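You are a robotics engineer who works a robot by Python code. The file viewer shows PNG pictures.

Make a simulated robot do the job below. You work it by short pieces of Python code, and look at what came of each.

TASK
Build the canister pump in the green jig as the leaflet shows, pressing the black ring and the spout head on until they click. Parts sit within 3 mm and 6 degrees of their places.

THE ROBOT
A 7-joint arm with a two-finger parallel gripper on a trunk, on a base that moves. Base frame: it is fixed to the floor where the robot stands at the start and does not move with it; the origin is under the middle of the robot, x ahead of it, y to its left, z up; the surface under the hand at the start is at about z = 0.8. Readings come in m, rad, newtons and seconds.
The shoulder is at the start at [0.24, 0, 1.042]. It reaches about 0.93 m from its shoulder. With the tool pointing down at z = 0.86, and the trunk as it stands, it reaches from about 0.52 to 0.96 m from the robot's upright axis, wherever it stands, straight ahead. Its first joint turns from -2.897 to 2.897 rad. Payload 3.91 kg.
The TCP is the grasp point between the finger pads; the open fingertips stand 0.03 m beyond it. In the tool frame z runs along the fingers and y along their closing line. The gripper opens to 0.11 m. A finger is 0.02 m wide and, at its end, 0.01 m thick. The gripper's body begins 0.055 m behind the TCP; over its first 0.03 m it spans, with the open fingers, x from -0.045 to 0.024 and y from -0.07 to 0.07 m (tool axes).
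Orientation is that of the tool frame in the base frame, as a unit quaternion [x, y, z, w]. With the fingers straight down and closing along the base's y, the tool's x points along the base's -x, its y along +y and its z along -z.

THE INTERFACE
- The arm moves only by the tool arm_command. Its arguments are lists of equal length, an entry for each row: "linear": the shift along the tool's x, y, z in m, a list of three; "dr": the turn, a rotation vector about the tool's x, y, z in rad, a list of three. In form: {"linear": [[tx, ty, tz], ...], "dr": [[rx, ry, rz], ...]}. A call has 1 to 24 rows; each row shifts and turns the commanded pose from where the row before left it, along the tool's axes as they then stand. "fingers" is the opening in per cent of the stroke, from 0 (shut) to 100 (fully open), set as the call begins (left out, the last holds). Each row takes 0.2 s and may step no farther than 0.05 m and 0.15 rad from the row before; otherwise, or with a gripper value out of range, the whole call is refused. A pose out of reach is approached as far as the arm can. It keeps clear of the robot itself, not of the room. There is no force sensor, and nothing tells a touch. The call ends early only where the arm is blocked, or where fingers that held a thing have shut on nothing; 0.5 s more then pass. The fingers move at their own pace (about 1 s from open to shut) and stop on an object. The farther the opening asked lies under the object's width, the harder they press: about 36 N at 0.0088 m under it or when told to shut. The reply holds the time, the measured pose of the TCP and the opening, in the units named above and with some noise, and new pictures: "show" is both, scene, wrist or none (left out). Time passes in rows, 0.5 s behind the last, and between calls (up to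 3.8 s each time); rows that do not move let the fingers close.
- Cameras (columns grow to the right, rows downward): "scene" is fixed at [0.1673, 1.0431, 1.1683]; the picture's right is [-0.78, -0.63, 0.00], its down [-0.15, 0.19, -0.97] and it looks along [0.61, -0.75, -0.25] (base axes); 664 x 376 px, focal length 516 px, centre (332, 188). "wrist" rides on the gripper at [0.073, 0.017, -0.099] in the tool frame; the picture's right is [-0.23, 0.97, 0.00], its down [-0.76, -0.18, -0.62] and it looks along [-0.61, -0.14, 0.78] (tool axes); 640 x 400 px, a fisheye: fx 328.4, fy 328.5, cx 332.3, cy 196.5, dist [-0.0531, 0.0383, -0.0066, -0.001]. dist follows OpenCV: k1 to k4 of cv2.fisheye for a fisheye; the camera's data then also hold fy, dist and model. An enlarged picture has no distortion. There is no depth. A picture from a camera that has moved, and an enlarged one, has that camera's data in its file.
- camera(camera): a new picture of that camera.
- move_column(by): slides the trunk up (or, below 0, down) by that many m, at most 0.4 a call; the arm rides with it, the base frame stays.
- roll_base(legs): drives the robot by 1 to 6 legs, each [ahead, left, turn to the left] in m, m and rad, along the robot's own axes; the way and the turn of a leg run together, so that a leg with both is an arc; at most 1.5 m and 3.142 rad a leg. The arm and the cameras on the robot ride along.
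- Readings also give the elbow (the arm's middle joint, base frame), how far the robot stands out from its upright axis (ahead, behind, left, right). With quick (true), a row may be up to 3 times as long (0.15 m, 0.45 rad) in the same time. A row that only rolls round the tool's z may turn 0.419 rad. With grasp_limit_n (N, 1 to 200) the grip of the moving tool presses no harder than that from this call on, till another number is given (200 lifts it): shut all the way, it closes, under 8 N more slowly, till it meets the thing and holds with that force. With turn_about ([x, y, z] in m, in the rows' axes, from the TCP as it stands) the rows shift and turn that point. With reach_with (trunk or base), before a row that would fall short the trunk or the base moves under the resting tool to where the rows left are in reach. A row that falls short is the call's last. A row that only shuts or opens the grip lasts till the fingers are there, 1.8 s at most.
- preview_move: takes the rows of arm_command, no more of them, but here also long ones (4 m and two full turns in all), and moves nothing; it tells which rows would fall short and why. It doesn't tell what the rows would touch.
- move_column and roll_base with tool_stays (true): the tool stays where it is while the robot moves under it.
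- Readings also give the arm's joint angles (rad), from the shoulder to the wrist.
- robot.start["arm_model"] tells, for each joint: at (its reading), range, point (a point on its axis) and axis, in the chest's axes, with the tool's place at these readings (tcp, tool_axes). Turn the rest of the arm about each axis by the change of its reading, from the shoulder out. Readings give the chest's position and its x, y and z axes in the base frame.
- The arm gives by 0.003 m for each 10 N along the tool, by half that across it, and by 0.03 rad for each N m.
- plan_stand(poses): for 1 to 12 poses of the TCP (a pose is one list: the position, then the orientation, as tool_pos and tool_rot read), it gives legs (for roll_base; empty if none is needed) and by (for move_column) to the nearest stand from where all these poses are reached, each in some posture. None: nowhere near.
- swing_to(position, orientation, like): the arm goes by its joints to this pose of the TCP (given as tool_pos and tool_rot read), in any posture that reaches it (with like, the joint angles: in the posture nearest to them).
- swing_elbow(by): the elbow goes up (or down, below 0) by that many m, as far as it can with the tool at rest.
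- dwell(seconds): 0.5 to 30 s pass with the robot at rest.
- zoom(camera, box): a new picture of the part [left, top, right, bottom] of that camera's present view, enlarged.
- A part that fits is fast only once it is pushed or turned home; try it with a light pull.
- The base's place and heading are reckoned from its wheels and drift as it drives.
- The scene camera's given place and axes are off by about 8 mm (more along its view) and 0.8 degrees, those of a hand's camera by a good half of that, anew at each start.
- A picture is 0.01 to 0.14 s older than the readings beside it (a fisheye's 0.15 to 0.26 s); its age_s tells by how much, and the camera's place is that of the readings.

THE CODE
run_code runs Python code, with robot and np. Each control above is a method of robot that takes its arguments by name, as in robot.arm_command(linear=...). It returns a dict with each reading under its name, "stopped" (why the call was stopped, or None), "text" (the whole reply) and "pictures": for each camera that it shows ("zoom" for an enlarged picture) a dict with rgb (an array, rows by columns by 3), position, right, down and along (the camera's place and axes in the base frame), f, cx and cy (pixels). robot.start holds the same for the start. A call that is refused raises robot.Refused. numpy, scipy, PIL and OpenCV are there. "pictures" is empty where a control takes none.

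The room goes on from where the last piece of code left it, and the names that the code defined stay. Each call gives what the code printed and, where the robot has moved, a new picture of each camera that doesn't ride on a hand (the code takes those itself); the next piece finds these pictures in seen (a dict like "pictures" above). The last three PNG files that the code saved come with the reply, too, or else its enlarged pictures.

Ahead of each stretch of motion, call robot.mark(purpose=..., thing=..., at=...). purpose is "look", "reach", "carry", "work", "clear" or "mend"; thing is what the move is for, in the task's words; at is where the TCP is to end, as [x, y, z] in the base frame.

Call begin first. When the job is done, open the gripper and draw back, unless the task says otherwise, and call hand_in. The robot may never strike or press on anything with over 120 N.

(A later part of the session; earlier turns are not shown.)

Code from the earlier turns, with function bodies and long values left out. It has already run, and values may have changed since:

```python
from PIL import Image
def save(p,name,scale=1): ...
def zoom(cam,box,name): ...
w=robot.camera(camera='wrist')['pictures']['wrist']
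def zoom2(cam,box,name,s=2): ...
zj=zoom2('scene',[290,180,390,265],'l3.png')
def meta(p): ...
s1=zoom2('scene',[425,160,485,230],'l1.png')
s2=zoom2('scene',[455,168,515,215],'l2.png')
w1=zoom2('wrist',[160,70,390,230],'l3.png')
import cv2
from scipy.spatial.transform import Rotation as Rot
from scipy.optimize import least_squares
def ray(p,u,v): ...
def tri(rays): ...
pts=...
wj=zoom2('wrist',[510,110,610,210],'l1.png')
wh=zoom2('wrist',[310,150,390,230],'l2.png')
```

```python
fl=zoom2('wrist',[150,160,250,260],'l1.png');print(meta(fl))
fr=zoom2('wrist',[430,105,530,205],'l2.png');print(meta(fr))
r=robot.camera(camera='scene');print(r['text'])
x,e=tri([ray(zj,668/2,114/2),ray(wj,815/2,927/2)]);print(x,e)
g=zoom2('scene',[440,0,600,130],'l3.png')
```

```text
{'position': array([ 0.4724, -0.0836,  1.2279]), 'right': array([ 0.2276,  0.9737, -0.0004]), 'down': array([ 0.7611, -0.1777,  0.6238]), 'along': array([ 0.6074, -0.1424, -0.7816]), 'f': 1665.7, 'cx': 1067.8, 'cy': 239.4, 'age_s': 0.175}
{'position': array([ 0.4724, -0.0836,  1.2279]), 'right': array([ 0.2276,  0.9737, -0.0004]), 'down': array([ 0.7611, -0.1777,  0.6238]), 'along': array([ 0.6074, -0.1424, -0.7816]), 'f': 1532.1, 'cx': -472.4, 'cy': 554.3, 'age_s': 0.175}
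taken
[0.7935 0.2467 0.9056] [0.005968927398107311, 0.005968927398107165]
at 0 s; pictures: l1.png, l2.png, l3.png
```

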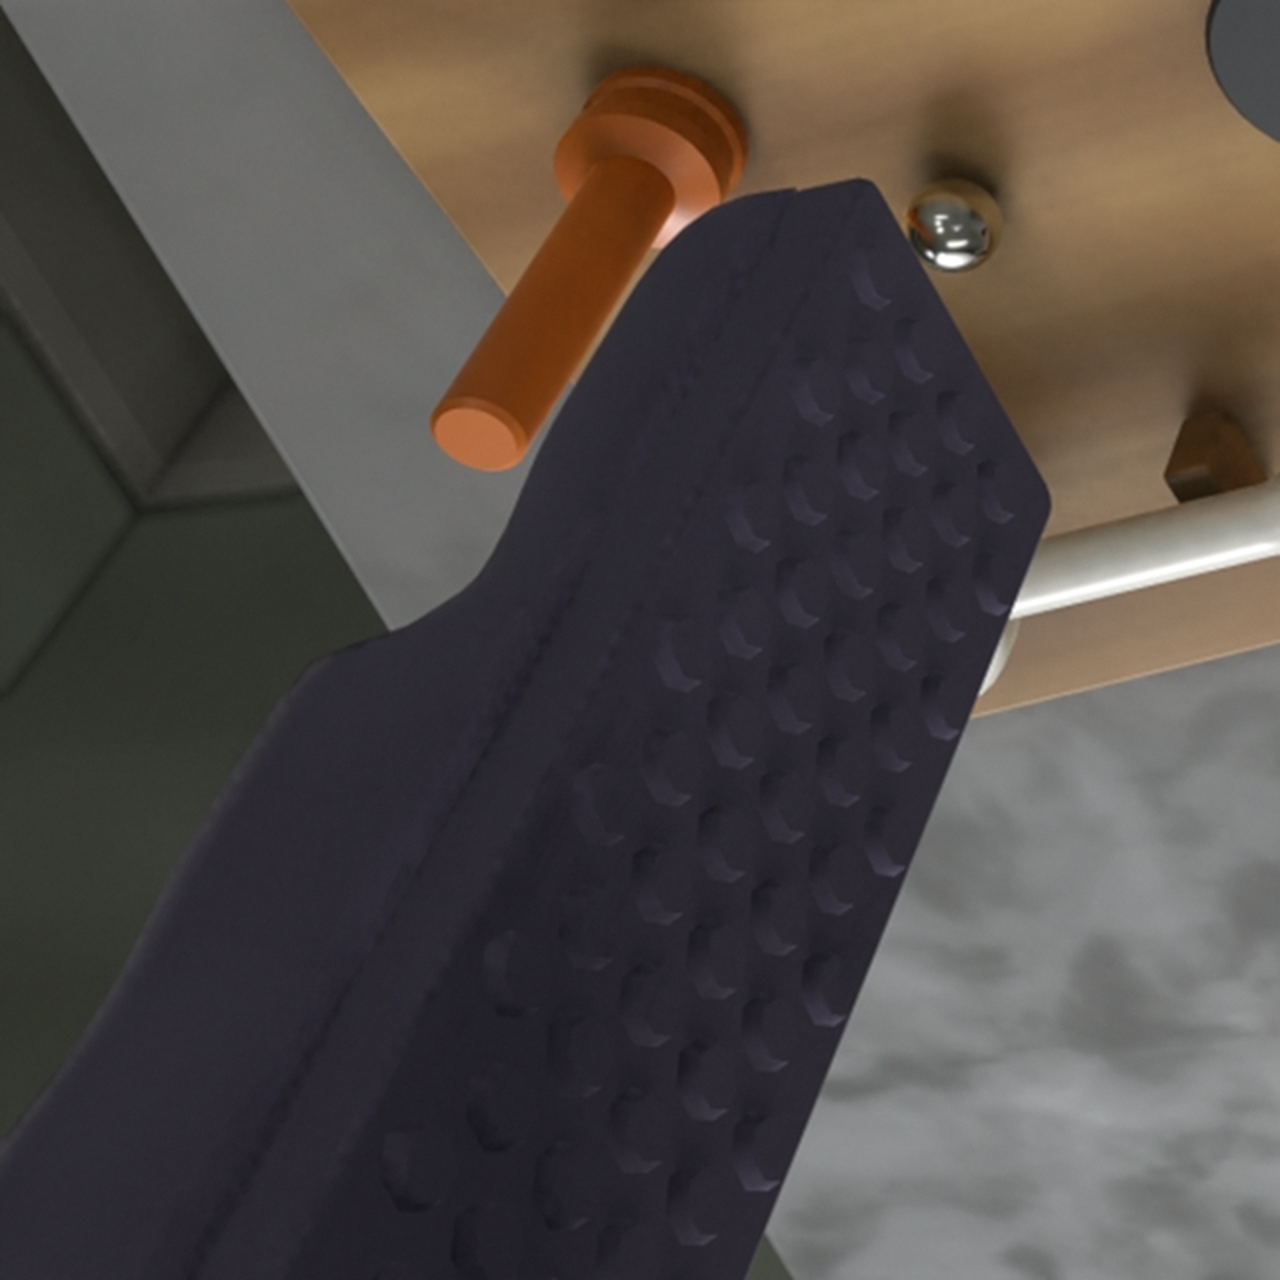

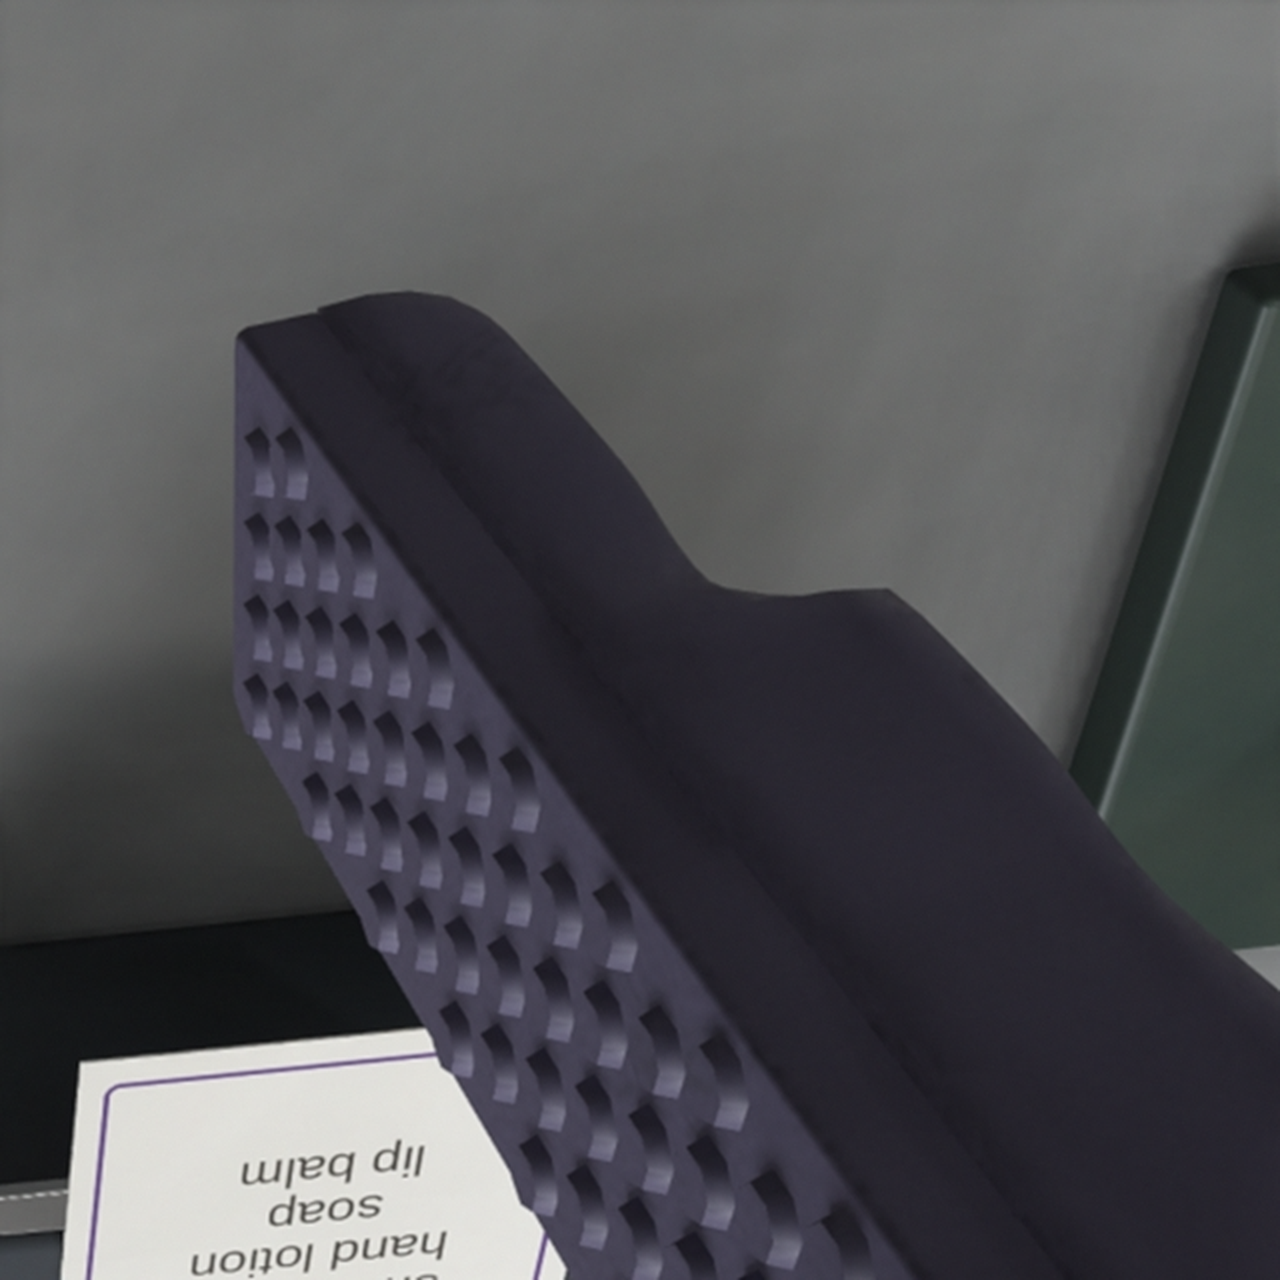

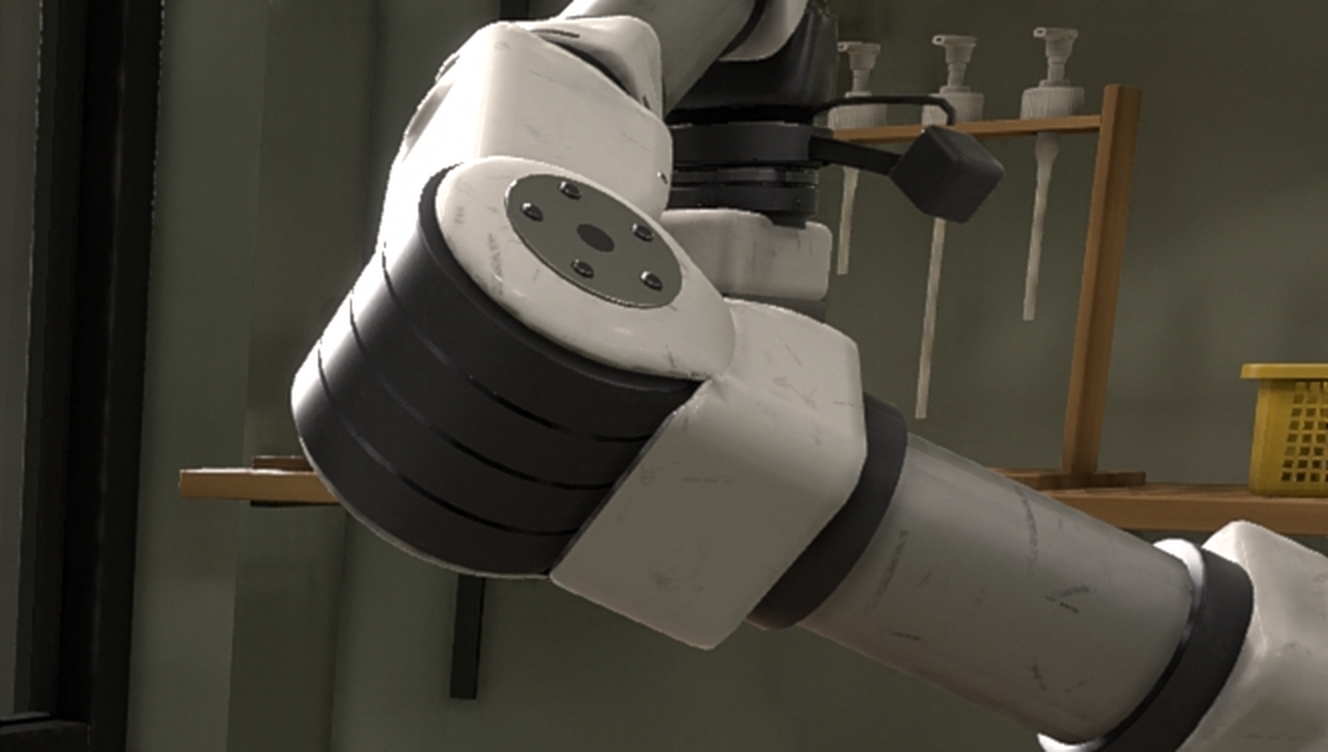

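```python
from scipy.ndimage import map_coordinates, gaussian_filter1d
CORR={'wrist':np.zeros(6),'scene':np.zeros(6)}
def cam(p,corr=None):
    R=np.array([p['right'],p['down'],p['along']],float).T
    U,_,Vt=np.linalg.svd(R);R=U@Vt
    c=(corr or CORR)[p['cam']]
    return np.array(p['position'],float)+R@c[:3], R@Rot.from_rotvec(c[3:]).as_matrix()
def proj(p,X,corr=None):
    o,R=cam(p,corr);q=(np.asarray(X,float)-o)@R
    if p.get('model')=='fisheye':
        r=np.hypot(q[...,0],q[...,1]);th=np.arctan2(r,q[...,2]);k=p['dist']
        td=th*(1+k[0]*th**2+k[1]*th**4+k[2]*th**6+k[3]*th**8)
        return np.stack([p['cx']+p['f']*td*q[...,0]/r,p['cy']+p['fy']*td*q[...,1]/r],-1)
    return np.stack([p['cx']+p['f']*q[...,0]/q[...,2],p['cy']+p['f']*q[...,1]/q[...,2]],-1)
def ray(p,u,v,corr=None):
    o,R=cam(p,corr);d=R@np.array([(u-p['cx'])/p['f'],(v-p['cy'])/p['f'],1]);return o,d/np.linalg.norm(d)
def hit(p,u,v,z):
    o,d=ray(p,u,v);return o+d*(z-o[2])/d[2]
def full(c):
    p=robot.camera(camera=c)['pictures'][c];p['cam']=c;return p
def zm(c,box):
    p=robot.zoom(camera=c,box=[int(round(b)) for b in box])['pictures']['zoom'];p['cam']=c;return p
def zat(c,X,half,f=None):
    f=f or full(c);u,v=proj(f,X);H,W=f['rgb'].shape[:2]
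    return zm(c,[max(0,u-half),max(0,v-half),min(W,u+half),min(H,v+half)])
for p in (s1,s2,zj): p['cam']='scene'
for p in (w1,wj,wh,fl,fr,w): p['cam']='wrist'
def samp(p,uv):
    im=p['rgb'].astype(float)
    return np.stack([map_coordinates(im[...,k],[uv[...,1]-.5,uv[...,0]-.5],order=1,mode='nearest') for k in range(3)],-1)
def fitc(p,c,r,band=0.0012,arcs=None,pol=0,n=120,it=3,fixr=False):
    c=np.array(c,float);ang=np.linspace(0,2*np.pi,n,endpoint=False)
    if arcs: ang=np.concatenate([np.radians(np.arange(a,b,360/n)) for a,b in arcs])
    e=np.stack([np.cos(ang),np.sin(ang),0*ang],-1)
    for i in range(it):
        t=np.linspace(-band,band,61)
        X=c+e[:,None,:]*(r+t)[None,:,None];uv=proj(p,X);I=samp(p,uv)
        pxs=np.linalg.norm(uv[:,-1]-uv[:,0],axis=-1).mean()/60
        G=gaussian_filter1d(I,max(.8/pxs,1),axis=1,order=1,mode='nearest')
        g=np.linalg.norm(G,axis=-1) if pol==0 else pol*G.sum(-1)
        k=np.clip(g.argmax(1),1,59);ii=np.arange(len(k));a,b,d=g[ii,k-1],g[ii,k],g[ii,k+1]
        off=np.clip((a-d)/(2*(a-2*b+d)-1e-12),-1,1)
        P=c+e*(r+t[k]+off*(t[1]-t[0]))[:,None]
        f=lambda x:(np.hypot(P[:,0]-x[0],P[:,1]-x[1])-(r if fixr else x[2]))*1e3
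        s=least_squares(f,[c[0],c[1],r],loss='cauchy',f_scale=0.08,x_scale=1e-3)
        c[:2]=s.x[:2];r=r if fixr else s.x[2];band=max(band*.6,0.0005)
    res=f(s.x)
    return dict(c=c,r=r,P=P,inl=float((abs(res)<.15).mean()),med=float(np.median(abs(res))),p=p)
def circ(c,r,n=90):
    a=np.linspace(0,2*np.pi,n);return np.array(c)+r*np.stack([np.cos(a),np.sin(a),0*a],-1)
def overlay(p,fits=(),circles=(),points=(),s=1):
    im=cv2.resize(np.ascontiguousarray(p['rgb'].astype('uint8')),None,fx=s,fy=s,interpolation=cv2.INTER_CUBIC)
    for f in fits:
        for u in proj(p,f['P'])*s: cv2.circle(im,(int(u[0]),int(u[1])),1,(255,0,0),-1)
    for c,r in [(f['c'],f['r']) for f in fits]+list(circles):
        cv2.polylines(im,[np.round((proj(p,circ(c,r))*s-.5)*16).astype(np.int32)],True,(0,255,0),1,cv2.LINE_AA,4)
    for X in points:
        u=proj(p,X)*s;cv2.drawMarker(im,(int(u[0]),int(u[1])),(0,255,255),cv2.MARKER_CROSS,14,1)
    return im
def sheet(ims,name,cols=3,size=440):
    ims=[cv2.resize(i,(size,int(size*i.shape[0]/i.shape[1])),interpolation=cv2.INTER_AREA) for i in ims]
    h=max(i.shape[0] for i in ims);rows=(len(ims)+cols-1)//cols
    S=np.zeros((rows*h,cols*size,3),np.uint8)
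    for k,i in enumerate(ims): S[k//cols*h:k//cols*h+i.shape[0],k%cols*size:(k%cols+1)*size]=i
    Image.fromarray(S).save(name)
def pf(n,f): print(n,f['c'],'D=%.2f'%(f['r']*2e3),'inl %.2f med %.3f'%(f['inl'],f['med']))
# finger corners in tool frame
T0=np.array(robot.start['tool_pos']);R0=Rot.from_quat(robot.start['tool_rot']).as_matrix()
for p,u,y in [(fl,(868,178),-.055),(fl,(1053,497),-.055),(fr,(236,331),.055),(fr,(234,700),.055)]:
    o,d=ray(p,u[0]/2,u[1]/2);o=R0.T@(o-T0);d=R0.T@d
    print(o+d*(y-o[1])/d[1], o+d*(.03-o[2])/d[2])
F0={}
fw=full('wrist')
guess={'jig':(hit(wj,815/2,927/2,.92),[.0150,.0185],40),'holder':(hit(w1,1059/2,858/2,.85),[.0225],40),'stand':(hit(w1,984/2,527/2,.81),[.0036],25),
'blue':(hit(w1,837/2,772/2,.82),[.0155],30),'black':(hit(w1,606/2,711/2,.81),[.0068],30),'piston':(hit(w1,203/2,889/2,.865),[.005],25)}
ims=[]
for k,(c,rs,h) in guess.items():
    p=zat('wrist',c,h,fw);fs=[fitc(p,c,r,arcs=[(50,300)] if k=='holder' else None) for r in rs]
    F0[k]=fs
    for f in fs: pf(k,f)
    ims.append(overlay(p,fs))
sheet(ims,'l1.png')
```

```text
[ 0.0086 -0.055   0.0207] [ 0.0036 -0.0605  0.03  ]
[-0.0099 -0.055   0.0211] [-0.016  -0.0602  0.03  ]
[0.0039 0.055  0.0308] [0.0043 0.0548 0.03  ]
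[-0.0159  0.055   0.0307] [-0.0154  0.0548  0.03  ]
jig [0.7879 0.2379 0.92  ] D=30.21 inl 1.00 med 0.043
jig [0.7879 0.2379 0.92  ] D=37.18 inl 0.89 med 0.040
holder [ 0.7539 -0.1262  0.85  ] D=45.50 inl 0.99 med 0.035
stand [ 0.6609 -0.1277  0.81  ] D=8.07 inl 1.00 med 0.017
blue [ 0.726 -0.19   0.82 ] D=31.17 inl 1.00 med 0.019
black [ 0.694  -0.2559  0.81  ] D=13.58 inl 1.00 med 0.016
piston [ 0.6955 -0.3713  0.865 ] D=10.76 inl 0.81 med 0.030
at 0 s; pictures: l1.png
```

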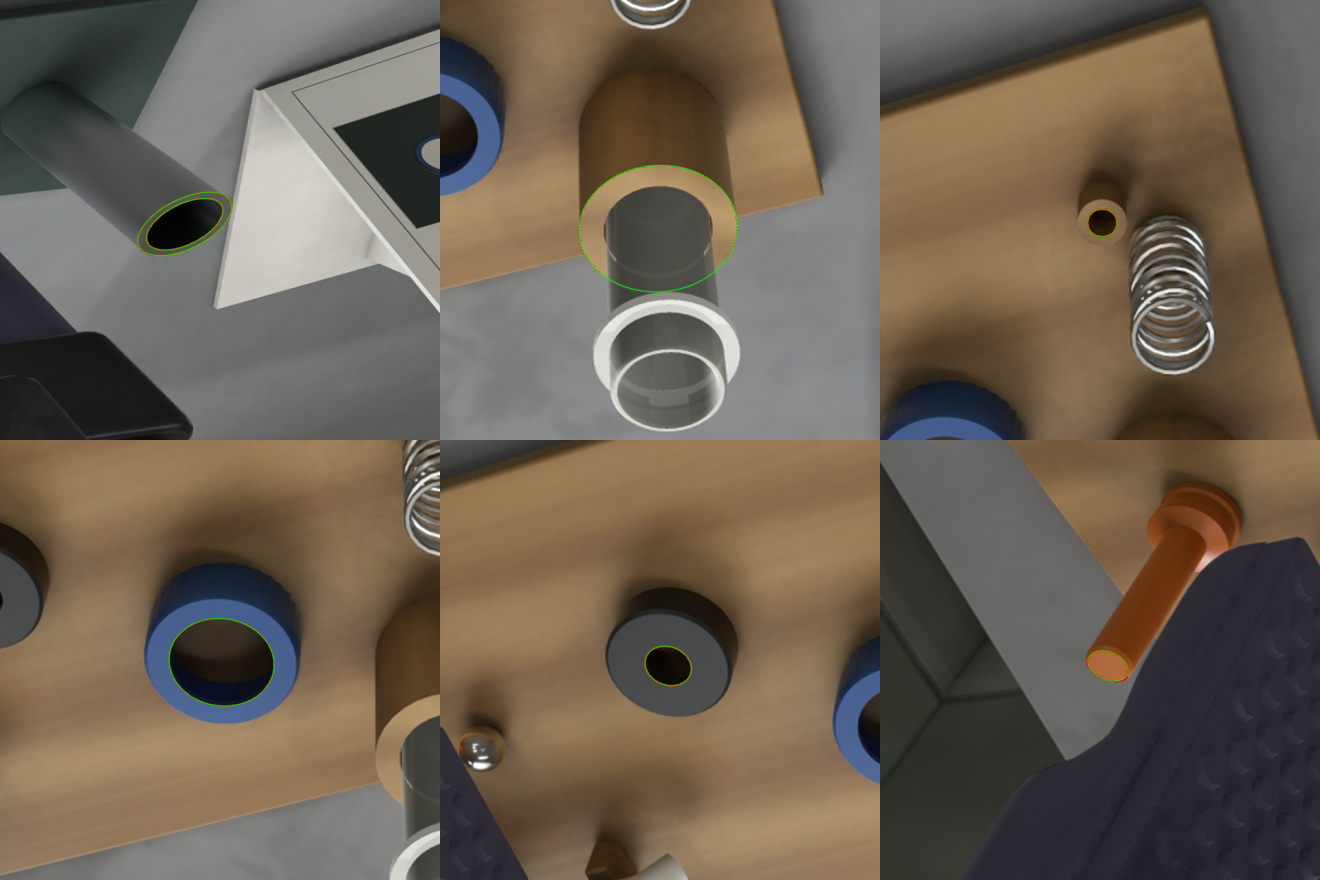

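```python
fs_=full('scene')
def along_hit(p,u,v,X):
    o,d=ray(p,u,v);return o+d*((np.array(X)-o)@d)
gs={'jig':(along_hit(zj,668/2,114/2,[.788,.238,.92]),[.0150,.0186]),'holder':(along_hit(s1,513/2,361/2,[.754,-.126,.85]),[.0228]),'stand':(along_hit(s1,866/2,584/2,[.661,-.128,.81]),[.004]),
'blue':(along_hit(s1,722/2,456/2,[.726,-.19,.82]),[.0155]),'black':(along_hit(s1,958/2,452/2,[.694,-.256,.81]),[.0066]),'piston':(along_hit(s1,1154/2,151/2,[.695,-.371,.865]),[.0054])}
S0={};ims=[]
for k,(c,rs) in gs.items():
    u,v=proj(fs_,c);p=zm('scene',[u-26,v-15,u+26,v+15])
    fs=[fitc(p,c,r,band=.003) for r in rs];S0[k]=fs
    for f in fs: pf(k,f)
    print(meta(p)['f'],p['cx'],p['cy'])
    ims.append(overlay(p,fs))
sheet(ims,'l1.png',cols=2,size=664)
```

```text
jig [0.7898 0.2452 0.901 ] D=28.52 inl 0.36 med 0.295
jig [0.7903 0.2449 0.901 ] D=36.15 inl 0.25 med 0.386
6473.8 231.7 125.3
holder [ 0.7521 -0.1228  0.83  ] D=44.26 inl 0.28 med 0.311
6473.8 -1034.1 112.8
stand [ 0.6604 -0.1223  0.7921] D=7.57 inl 0.58 med 0.131
6473.8 -1447.7 -137.9
blue [ 0.7251 -0.1816  0.7975] D=28.95 inl 0.25 med 0.477
6473.8 -1272.3 12.5
black [ 0.693  -0.2501  0.7895] D=12.74 inl 0.42 med 0.184
6473.8 -1548.0 12.5
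piston [ 0.6934 -0.3673  0.8461] D=10.42 inl 0.42 med 0.192
6473.8 -1786.1 363.5
at 0 s; pictures: l1.png
```

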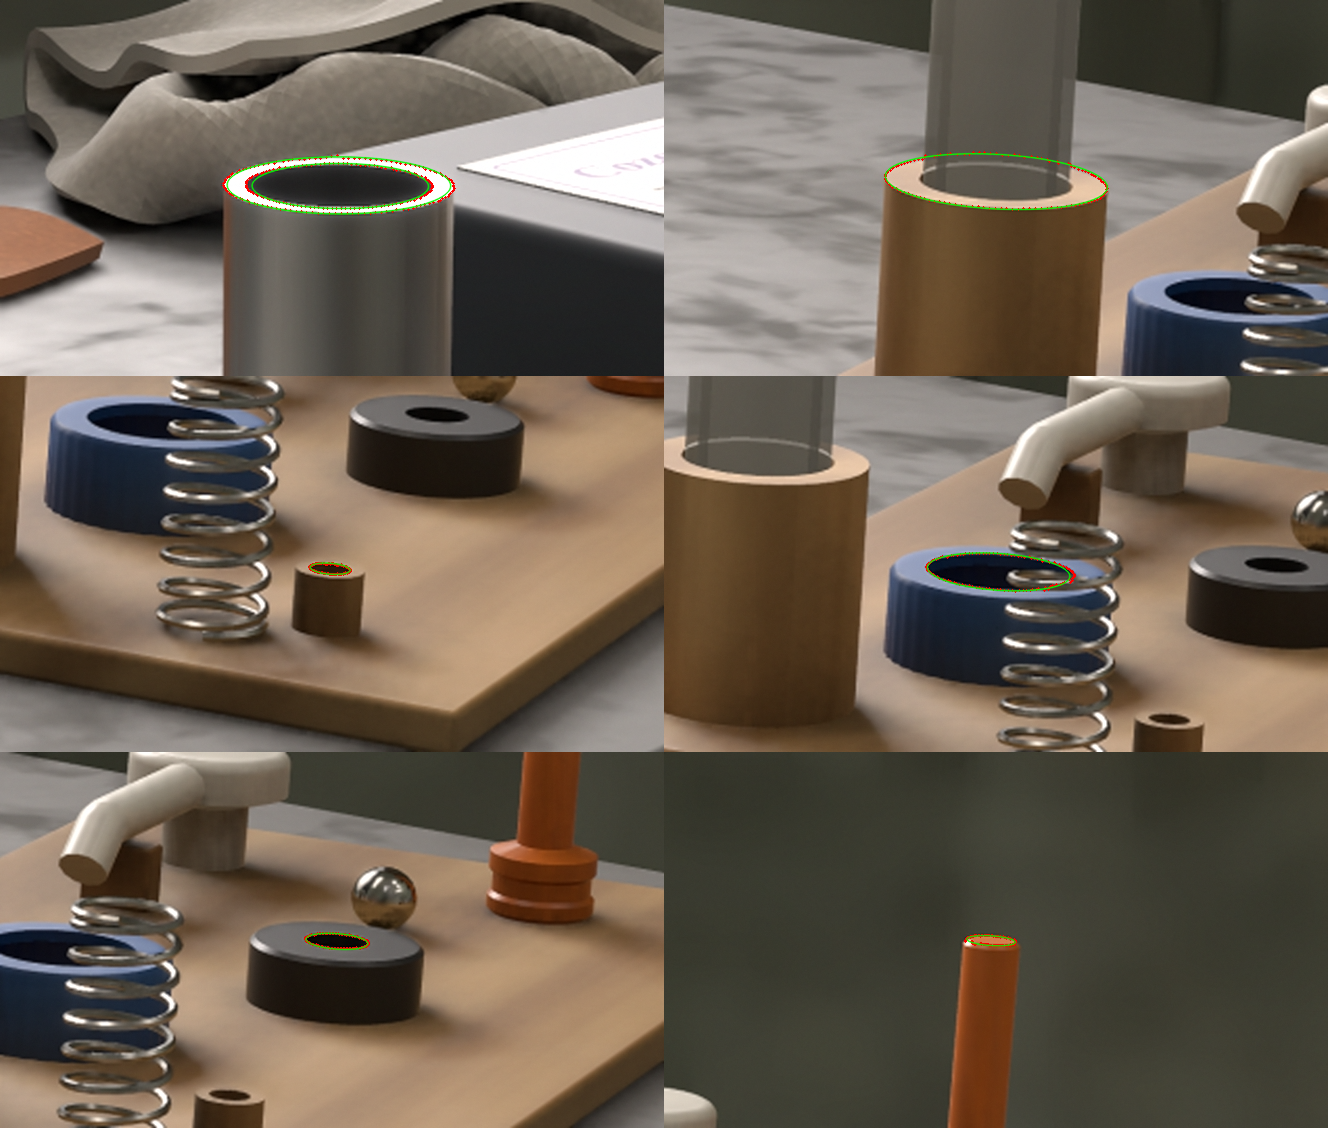

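```python
OBS=[]   # (stop, pic, name, uv, sigma_rad)
FING=[]  # (stop, pic, uv, sx, sy, width)
STOPS={0:(T0,R0)}
def addfit(stop,name,f,sig=2e-4): OBS.append((stop,f['p'],name,proj(f['p'],f['c']),sig))
def addpt(stop,name,p,u,v,s=2,sig=8e-4): OBS.append((stop,p,name,np.array([u/s,v/s]),sig))
for k,fs in F0.items(): addfit(0,k,fs[0])
for k,fs in S0.items(): addfit(None,k,fs[0],4e-4 if k=='blue' else 1.5e-4)
addpt(None,'j--',zj,1021,559,sig=4e-4);addpt(None,'j-+',zj,677,684,sig=4e-4);addpt(0,'j--',wj,233,424);addpt(0,'j-+',wj,853,345)
addpt(None,'b-+',s1,975,710,sig=4e-4);addpt(0,'b-+',w1,1084,331,sig=1.5e-3);addpt(None,'b++',s1,267,583,sig=4e-4);addpt(0,'b++',wh,1084,492);addpt(None,'b--',s2,1243,511,sig=4e-4);addpt(0,'b--',w1,82,638,sig=1.5e-3)
addpt(None,'house',s1,528,84,sig=3e-4);addpt(0,'house',wh,635,1060,sig=5e-4)
addpt(None,'ball',s2,683,489,sig=2e-4);addpt(0,'ball',fl,954,225,sig=6e-4)
addpt(None,'spring',s1,778,425,sig=8e-4);addpt(0,'spring',w1,1052,636,sig=2e-3)
for p,u,sx,sy in [(fl,(868,176),1,-1),(fl,(1054,497),-1,-1),(fr,(236,330),1,1),(fr,(234,700),-1,1)]: FING.append((0,p,np.array(u)/2,sx,sy,.11))
PTS={};DS={};FG=np.array([.0095])
def pcam(p,corr,d):
    o,R=cam(p,corr)
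    if d is None: return o,R
    return o+d[:3],Rot.from_rotvec(d[3:]).as_matrix()@R
def angres(p,o,R,X,uv):
    q=(X-o)@R;q/=np.linalg.norm(q);m=np.array([(uv[0]-p['cx'])/p['f'],(uv[1]-p['cy'])/p['f'],1]);m/=np.linalg.norm(m)
    return q-m
SP,SR=3e-4,7e-4
def ba(verbose=True):
    global FG
    names=sorted({o[2] for o in OBS});stops=sorted(STOPS)
    for n in names:
        if n not in PTS: PTS[n]=tri([ray(o[1],*o[3]) for o in OBS if o[2]==n])[0]
    x0=np.concatenate([CORR['wrist'],CORR['scene'],FG]+[DS.get(s,np.zeros(6)) for s in stops]+[PTS[n] for n in names])
    def un(x):
        k=13+6*len(stops)
        return {'wrist':x[:6],'scene':x[6:12]},x[12:13],{s:x[13+6*i:19+6*i] for i,s in enumerate(stops)},{n:x[k+3*i:k+3+3*i] for i,n in enumerate(names)}
    def res(x,rep=False):
        c,fg,ds,P=un(x);r=[]
        for s,p,n,uv,sig in OBS:
            o,R=pcam(p,c,ds.get(s));e=angres(p,o,R,P[n],uv);r.append(e/sig)
            if rep and np.linalg.norm(e)>2.5*sig: print(' big',s,n,'%.2f mm'%(np.linalg.norm(e)*np.linalg.norm(P[n]-o)*1e3))
        for s,p,uv,sx,sy,wd in FING:
            o,R=cam(p,c);T,Rt=STOPS[s];X=T+Rt@np.array([sx*fg[0],sy*wd/2,.03]);e=angres(p,o,R,X,uv);r.append(e/(6e-3 if s==0 else 1.5e-3))
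            if rep: print(' fing',s,sx,sy,np.round(e*150,2))
        r+=[c['wrist'][:3]/.005,c['wrist'][3:]/.008,c['scene'][:3]/np.array([.008,.008,.016]),c['scene'][3:]/.014,(fg-.0098)/.0005]
        for s in stops: r+=[ds[s][:3]/SP,ds[s][3:]/SR]
        r.append(np.array([P['j--'][2]-P['j-+'][2],P['b--'][2]-P['b-+'][2],P['b++'][2]-P['b-+'][2]])/5e-4)
        return np.concatenate(r)
    s=least_squares(res,x0,x_scale=1e-3,loss='soft_l1',f_scale=2)
    c,FG,ds,P=un(s.x);CORR.update(c);DS.update(ds);PTS.update(P)
    sd=np.sqrt(np.diag(np.linalg.inv(s.jac.T@s.jac)));sc,_,_,sP=un(sd)
    if verbose:
        res(s.x,True);print('cost',s.cost,FG)
        for k in c: print(k,c[k]*1e3,'+-',np.round(sc[k]*1e3,2))
        for k in ds: print('stop',k,np.round(ds[k]*1e3,2))
        for n in names: print(n,P[n],np.round(sP[n]*1e3,2))
ba()
print(robot.plan_stand(poses=[[.78,.24,1.09,0,1,0,0],[.78,.24,.94,0,1,0,0],[.70,-.37,.83,0,1,0,0],[.75,-.125,1.05,0,1,0,0],[.77,-.35,.84,0,1,0,0]]))
```

```text
fing 0 1 -1 [ 0.12 -0.26  0.02]
 fing 0 -1 -1 [0.11 0.07 0.04]
 fing 0 1 1 [-0.13 -0.16  0.01]
 fing 0 -1 1 [-0.06  0.12  0.04]
cost 3.6848284880511217 [0.0096]
wrist [ 1.4574 -5.4081  2.4619  1.1769 -1.6098  4.2257] +- [0.85 0.89 1.29 5.07 4.37 4.06]
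scene [ 4.1333  5.6006 -0.6265 20.3365  4.1987 -7.9405] +- [ 6.53  5.07 12.58  3.75  4.74  3.8 ]
stop 0 [ 0.01  0.    0.01  0.   -0.01 -0.03]
b++ [ 0.7794 -0.0764  0.8041] [3.93 1.74 5.09]
b-+ [ 0.6103 -0.0875  0.8042] [2.28 1.33 5.06]
b-- [ 0.6303 -0.3968  0.8041] [3.14 4.2  5.1 ]
ball [ 0.7006 -0.3165  0.8119] [3.54 3.11 5.13]
black [ 0.6833 -0.2484  0.8181] [3.17 2.31 4.98]
blue [ 0.7175 -0.1861  0.8231] [3.4  1.79 4.94]
holder [ 0.7429 -0.1236  0.8554] [3.5  1.45 4.54]
house [ 0.7431 -0.1235  0.9213] [3.46 1.33 3.84]
j-+ [0.7316 0.3014 0.8095] [3.44 4.93 4.98]
j-- [0.7208 0.1834 0.8093] [3.21 3.64 4.96]
jig [0.7851 0.2374 0.9166] [3.69 4.27 3.9 ]
piston [ 0.6798 -0.3542  0.8786] [3.35 3.51 4.42]
spring [ 0.6699 -0.1102  0.8541] [2.85 1.49 4.6 ]
stand [ 0.6525 -0.1245  0.817 ] [2.63 1.31 4.88]
{'stopped': None, 'text': 'legs: [[0.075, 0.0, 0.0]]\nby: 0.0', 'legs': [[0.075, 0.0, 0.0]], 'by': 0.0, 'pictures': {}}
at 0 s; pictures: scene
```

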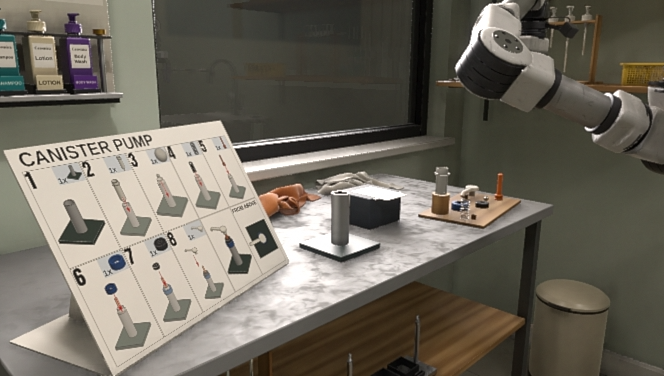

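```python
RD=Rot.from_quat([0,1,0,0])
def yawR(a): return Rot.from_euler('z',a)*RD
CMD={'p':T0.copy(),'R':RD}
def torows(poses,start=None):
    p,R=(start or (CMD['p'],CMD['R']));L=[];D=[]
    for q,Q in poses:
        L.append(R.inv().apply(np.array(q)-p).tolist());D.append((R.inv()*Q).as_rotvec().tolist());p,R=np.array(q,float),Q
    return L,D
for P in [[.785,.237,1.09],[.785,.237,1.06],[.785,.237,.94],[.68,-.354,.89],[.70,-.316,.835],[.743,-.124,1.05],[.76,-.35,.84],[.743,-.124,.93]]:
    L,D=torows([(P,RD)])
    print(P,robot.plan_stand(poses=[P+[0,1,0,0]])['text'].replace('\n',' '),'|',robot.preview_move(linear=L,dr=D)['text'])
```

```text
[0.785, 0.237, 1.09] legs: [[0.075, 0.075, 0.0]] by: 0.0 | every row is in reach
[0.785, 0.237, 1.06] legs: [[0.075, 0.0, 0.0]] by: 0.0 | every row is in reach
[0.785, 0.237, 0.94] legs: [[0.075, 0.0, 0.0]] by: 0.0 | every row is in reach
[0.68, -0.354, 0.89] legs: [] by: 0.0 | every row is in reach
[0.7, -0.316, 0.835] legs: [] by: 0.0 | every row is in reach
[0.743, -0.124, 1.05] legs: [] by: 0.0 | every row is in reach
[0.76, -0.35, 0.84] legs: [[0.075, 0.0, 0.0]] by: 0.0 | every row is in reach
[0.743, -0.124, 0.93] legs: [] by: 0.0 | every row is in reach
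at 0 s; pictures: scene
```

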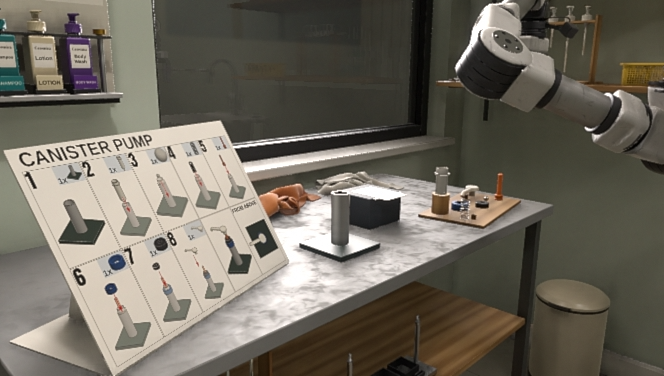

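```python
from scipy.spatial.transform import Slerp
print('leaflet foot',hit(fs_,288,262,.798),hit(fs_,113,376,.798))
def path(wps,R1=None,blend=0.04,vmax=0.042,nmin=3,rs=(0,1),maxrot=.14):
    pts=[CMD['p']]+[np.array(w,float) for w in wps];C=[pts[0]]
    bl=blend if hasattr(blend,'__len__') else [blend]*len(pts)
    for i in range(1,len(pts)-1):
        a,b,c=pts[i-1:i+2];la,lc=np.linalg.norm(a-b),np.linalg.norm(c-b)
        ba_,bc_=bl[i-1] if hasattr(bl[i-1],'__len__') else (bl[i-1],bl[i-1])
        A=b+(a-b)/la*min(ba_,la*(1 if i==1 else .5));B=b+(c-b)/lc*min(bc_,lc*(1 if i==len(pts)-2 else .5))
        C+=[(1-t)**2*A+2*t*(1-t)*b+t*t*B for t in np.linspace(0,1,20)]
    C=np.array(C+[pts[-1]]);s=np.r_[0,np.cumsum(np.linalg.norm(np.diff(C,axis=0),axis=1))];Ltot=max(s[-1],1e-9)
    R1=R1 if R1 is not None else CMD['R'];sl=Slerp([0,1],Rot.concatenate([CMD['R'],R1]));ang=(CMD['R'].inv()*R1).magnitude()
    for n in range(nmin,25):
        k=np.arange(n)+.5;ramp=min(4,n/2);v=np.sin(np.pi/2*np.minimum(1,np.minimum(k,n-k)/ramp));u=np.cumsum(v)/v.sum()
        w_=np.clip((u-rs[0])/(rs[1]-rs[0]),0,1)
        if np.diff(np.r_[0,u]).max()*Ltot<=vmax and np.diff(np.r_[0,w_]).max()*ang<=maxrot: break
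    return [(np.array([np.interp(x*Ltot,s,C[:,j]) for j in range(3)]),sl(y)) for x,y in zip(u,w_)]
LAST={}
def run(poses,fingers=None,limit=None,**kw):
    L,D=torows(poses);a=dict(linear=L,dr=D,**kw)
    if fingers is not None: a['fingers']=float(fingers)
    if limit is not None: a['grasp_limit_n']=limit
    r=robot.arm_command(**a);CMD['p'],CMD['R']=np.array(poses[-1][0],float),poses[-1][1];LAST.clear();LAST.update(r)
    print('rows',len(L),'t',r['time'],'pos',r['tool_pos'],'err mm',np.round((np.array(r['tool_pos'])-CMD['p'])*1e3,2),'rot err mrad',np.round((Rot.from_quat(r['tool_rot'])*CMD['R'].inv()).as_rotvec()*1e3,1),'w',r['gripper_width'],'stopped',r['stopped'])
    return r
def hold(n=1): return [(CMD['p'].copy(),CMD['R'])]*n
def newstop():
    k=max(STOPS)+1;STOPS[k]=(np.array(LAST['tool_pos']),Rot.from_quat(LAST['tool_rot']).as_matrix());return k
tg=[.743,-.1235,.98]
robot.mark(purpose='reach',thing='clear pump housing',at=[.743,-.1235,.939])
r=run(path([[.743,-.1235,1.03],tg],blend=[(.1,.05)]),fingers=50)
print(r['text'])
fw=full('wrist');save(fw,'l1.png',2);print(meta(fw))
```

```text
leaflet foot [0.8137 0.3634 0.798 ] [0.7154 0.7725 0.798 ]
rows 10 t 2.4 pos [0.7429, -0.1241, 0.9808] err mm [-0.1 -0.6  0.8] rot err mrad [2. 2. 0.] w 0.0552 stopped None
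time: 2.4
tool_pos: [0.7429, -0.1241, 0.9808]
tool_rot: [0.0, 1.0, 0.001, -0.001]
gripper_width: 0.0552
joint angles: [-0.614, 1.789, 1.401, 1.658, 1.335, 1.717, 2.061]
elbow: [0.5477, 0.1727, 1.1251]
joints allow a turn about the tool's z of: [0.873, -5.061]
trunk travel left (down, up): [-0.557, 0.126]
robot x, y, heading: [-0.001, 0.0043, 0.005]
stands out: [0.793, 0.34, 0.34, 0.34]
chest position: [0.1394, 0.0008, 1.0412]
chest axes: [[1.0, 0.0, 0.0], [0.0, 1.0, 0.0], [0.0, 0.0, 1.0]]
{'position': array([ 0.6702, -0.1074,  1.079 ]), 'right': array([ 0.228 ,  0.9737, -0.0002]), 'down': array([ 0.7621, -0.1784,  0.6224]), 'along': array([ 0.6059, -0.142 , -0.7827]), 'f': 328.4, 'cx': 332.3, 'cy': 196.5, 'fy': 328.5, 'dist': array([-0.0531,  0.0383, -0.0066, -0.001 ]), 'model': 'fisheye', 'age_s': 0.173, 'cam': 'wrist'}
at 2 s; pictures: scene, l1.png
```

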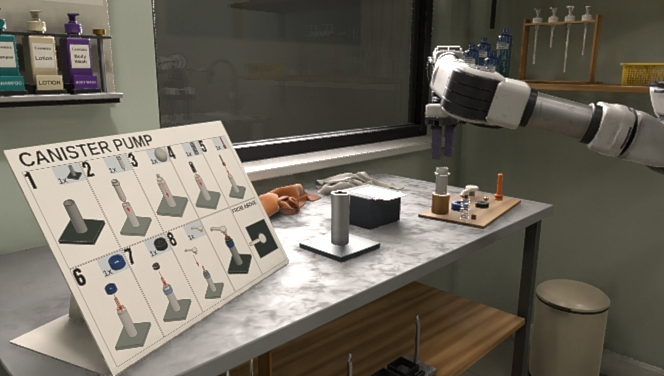

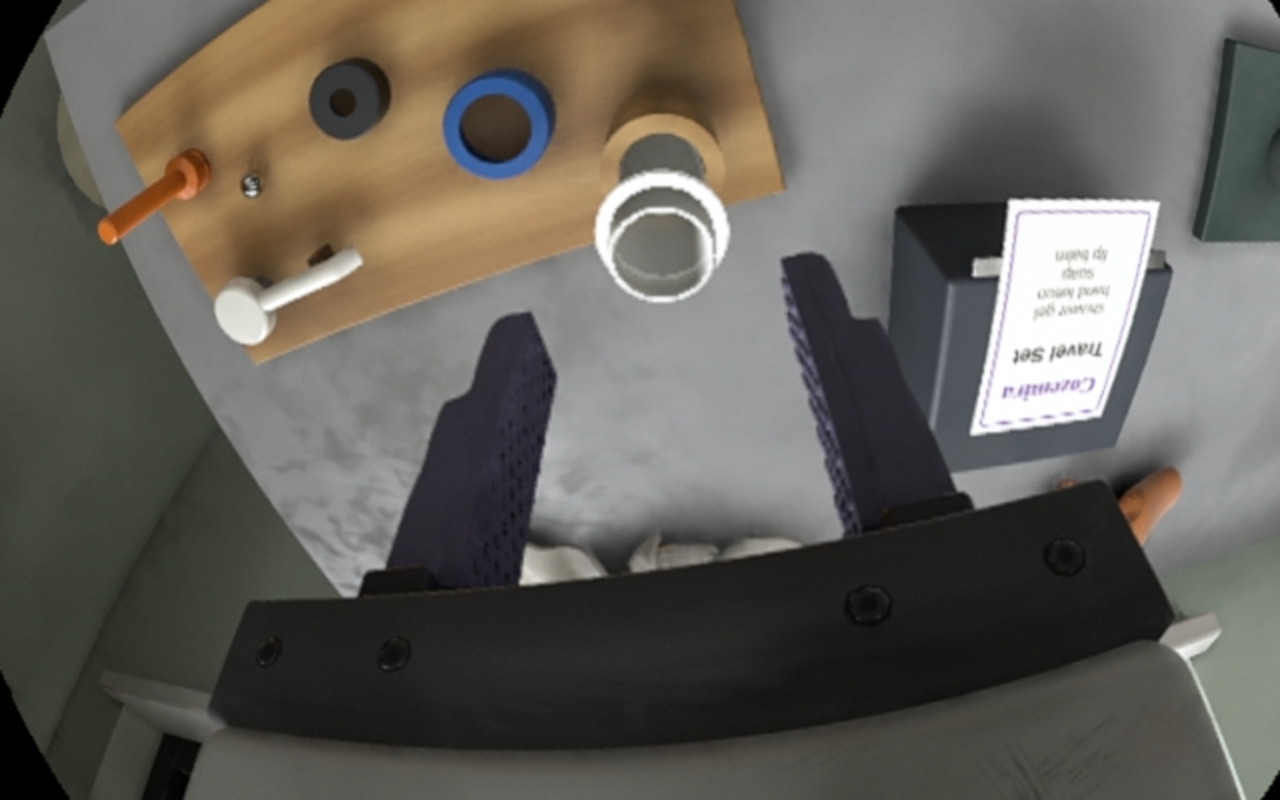

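```python
st=newstop()
fw=full('wrist');print(meta(fw))
F1={};ims=[]
for k,(r,h,arcs) in {'holder':(.0222,50,[(90,250)]),'blue':(.0153,35,None),'black':(.0066,30,None),'piston':(.0052,25,None),'house':(.0145,45,None)}.items():
    p=zat('wrist',PTS[k],h,fw);f=fitc(p,PTS[k],r,band=.002,arcs=arcs,pol=-1 if k=='house' else 0);F1[k]=f;pf(k,f);ims.append(overlay(p,[f]))
pb=zat('wrist',PTS['ball'],20,fw);ims.append(overlay(pb,points=[PTS['ball']]))
sheet(ims,'l1.png')
def fcorners(st,wd):
    T,R=STOPS[st];return [T+R@np.array([sx*FG[0],sy*wd/2,.03]) for sy in(-1,1) for sx in (1,-1)]
fc=fcorners(st,.055)
fl1=zat('wrist',(fc[0]+fc[1])/2,30,fw);fr1=zat('wrist',(fc[2]+fc[3])/2,30,fw)
pc1=zat('wrist',PTS['b++'],20,fw);pc2=zat('wrist',PTS['b--'],20,fw)
sheet([fl1['rgb'],fr1['rgb'],pc1['rgb'],pc2['rgb']],'l2.png',2,640)
print([proj(fl1,fc[:2]),proj(fr1,fc[2:])],proj(pc1,PTS['b++']),proj(pc2,PTS['b--']))
sf1=zat('scene',np.mean(fc,0)-[0,0,.01],20);Image.fromarray(overlay(sf1,points=fc,s=2)).save('l3.png')
```

```text
{'position': array([ 0.6702, -0.1074,  1.079 ]), 'right': array([ 0.228 ,  0.9737, -0.0002]), 'down': array([ 0.7621, -0.1784,  0.6224]), 'along': array([ 0.6059, -0.142 , -0.7827]), 'f': 328.4, 'cx': 332.3, 'cy': 196.5, 'fy': 328.5, 'dist': array([-0.0531,  0.0383, -0.0066, -0.001 ]), 'model': 'fisheye', 'age_s': 0.173, 'cam': 'wrist'}
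holder [ 0.7416 -0.1235  0.8554] D=43.68 inl 0.98 med 0.026
blue [ 0.7162 -0.1857  0.8231] D=30.31 inl 0.97 med 0.008
black [ 0.6822 -0.2476  0.8181] D=13.09 inl 0.95 med 0.012
piston [ 0.6783 -0.3526  0.8786] D=10.08 inl 0.85 med 0.022
house [ 0.7417 -0.1234  0.9213] D=27.45 inl 0.82 med 0.046
[array([[270.8649, 191.832 ],
       [378.3289, 442.4107]]), array([[287.1331, 179.5387],
       [326.7912, 459.4197]])] [317.4575 330.1169] [353.5216 342.3072]
at 2 s; pictures: l1.png, l2.png, l3.png
```

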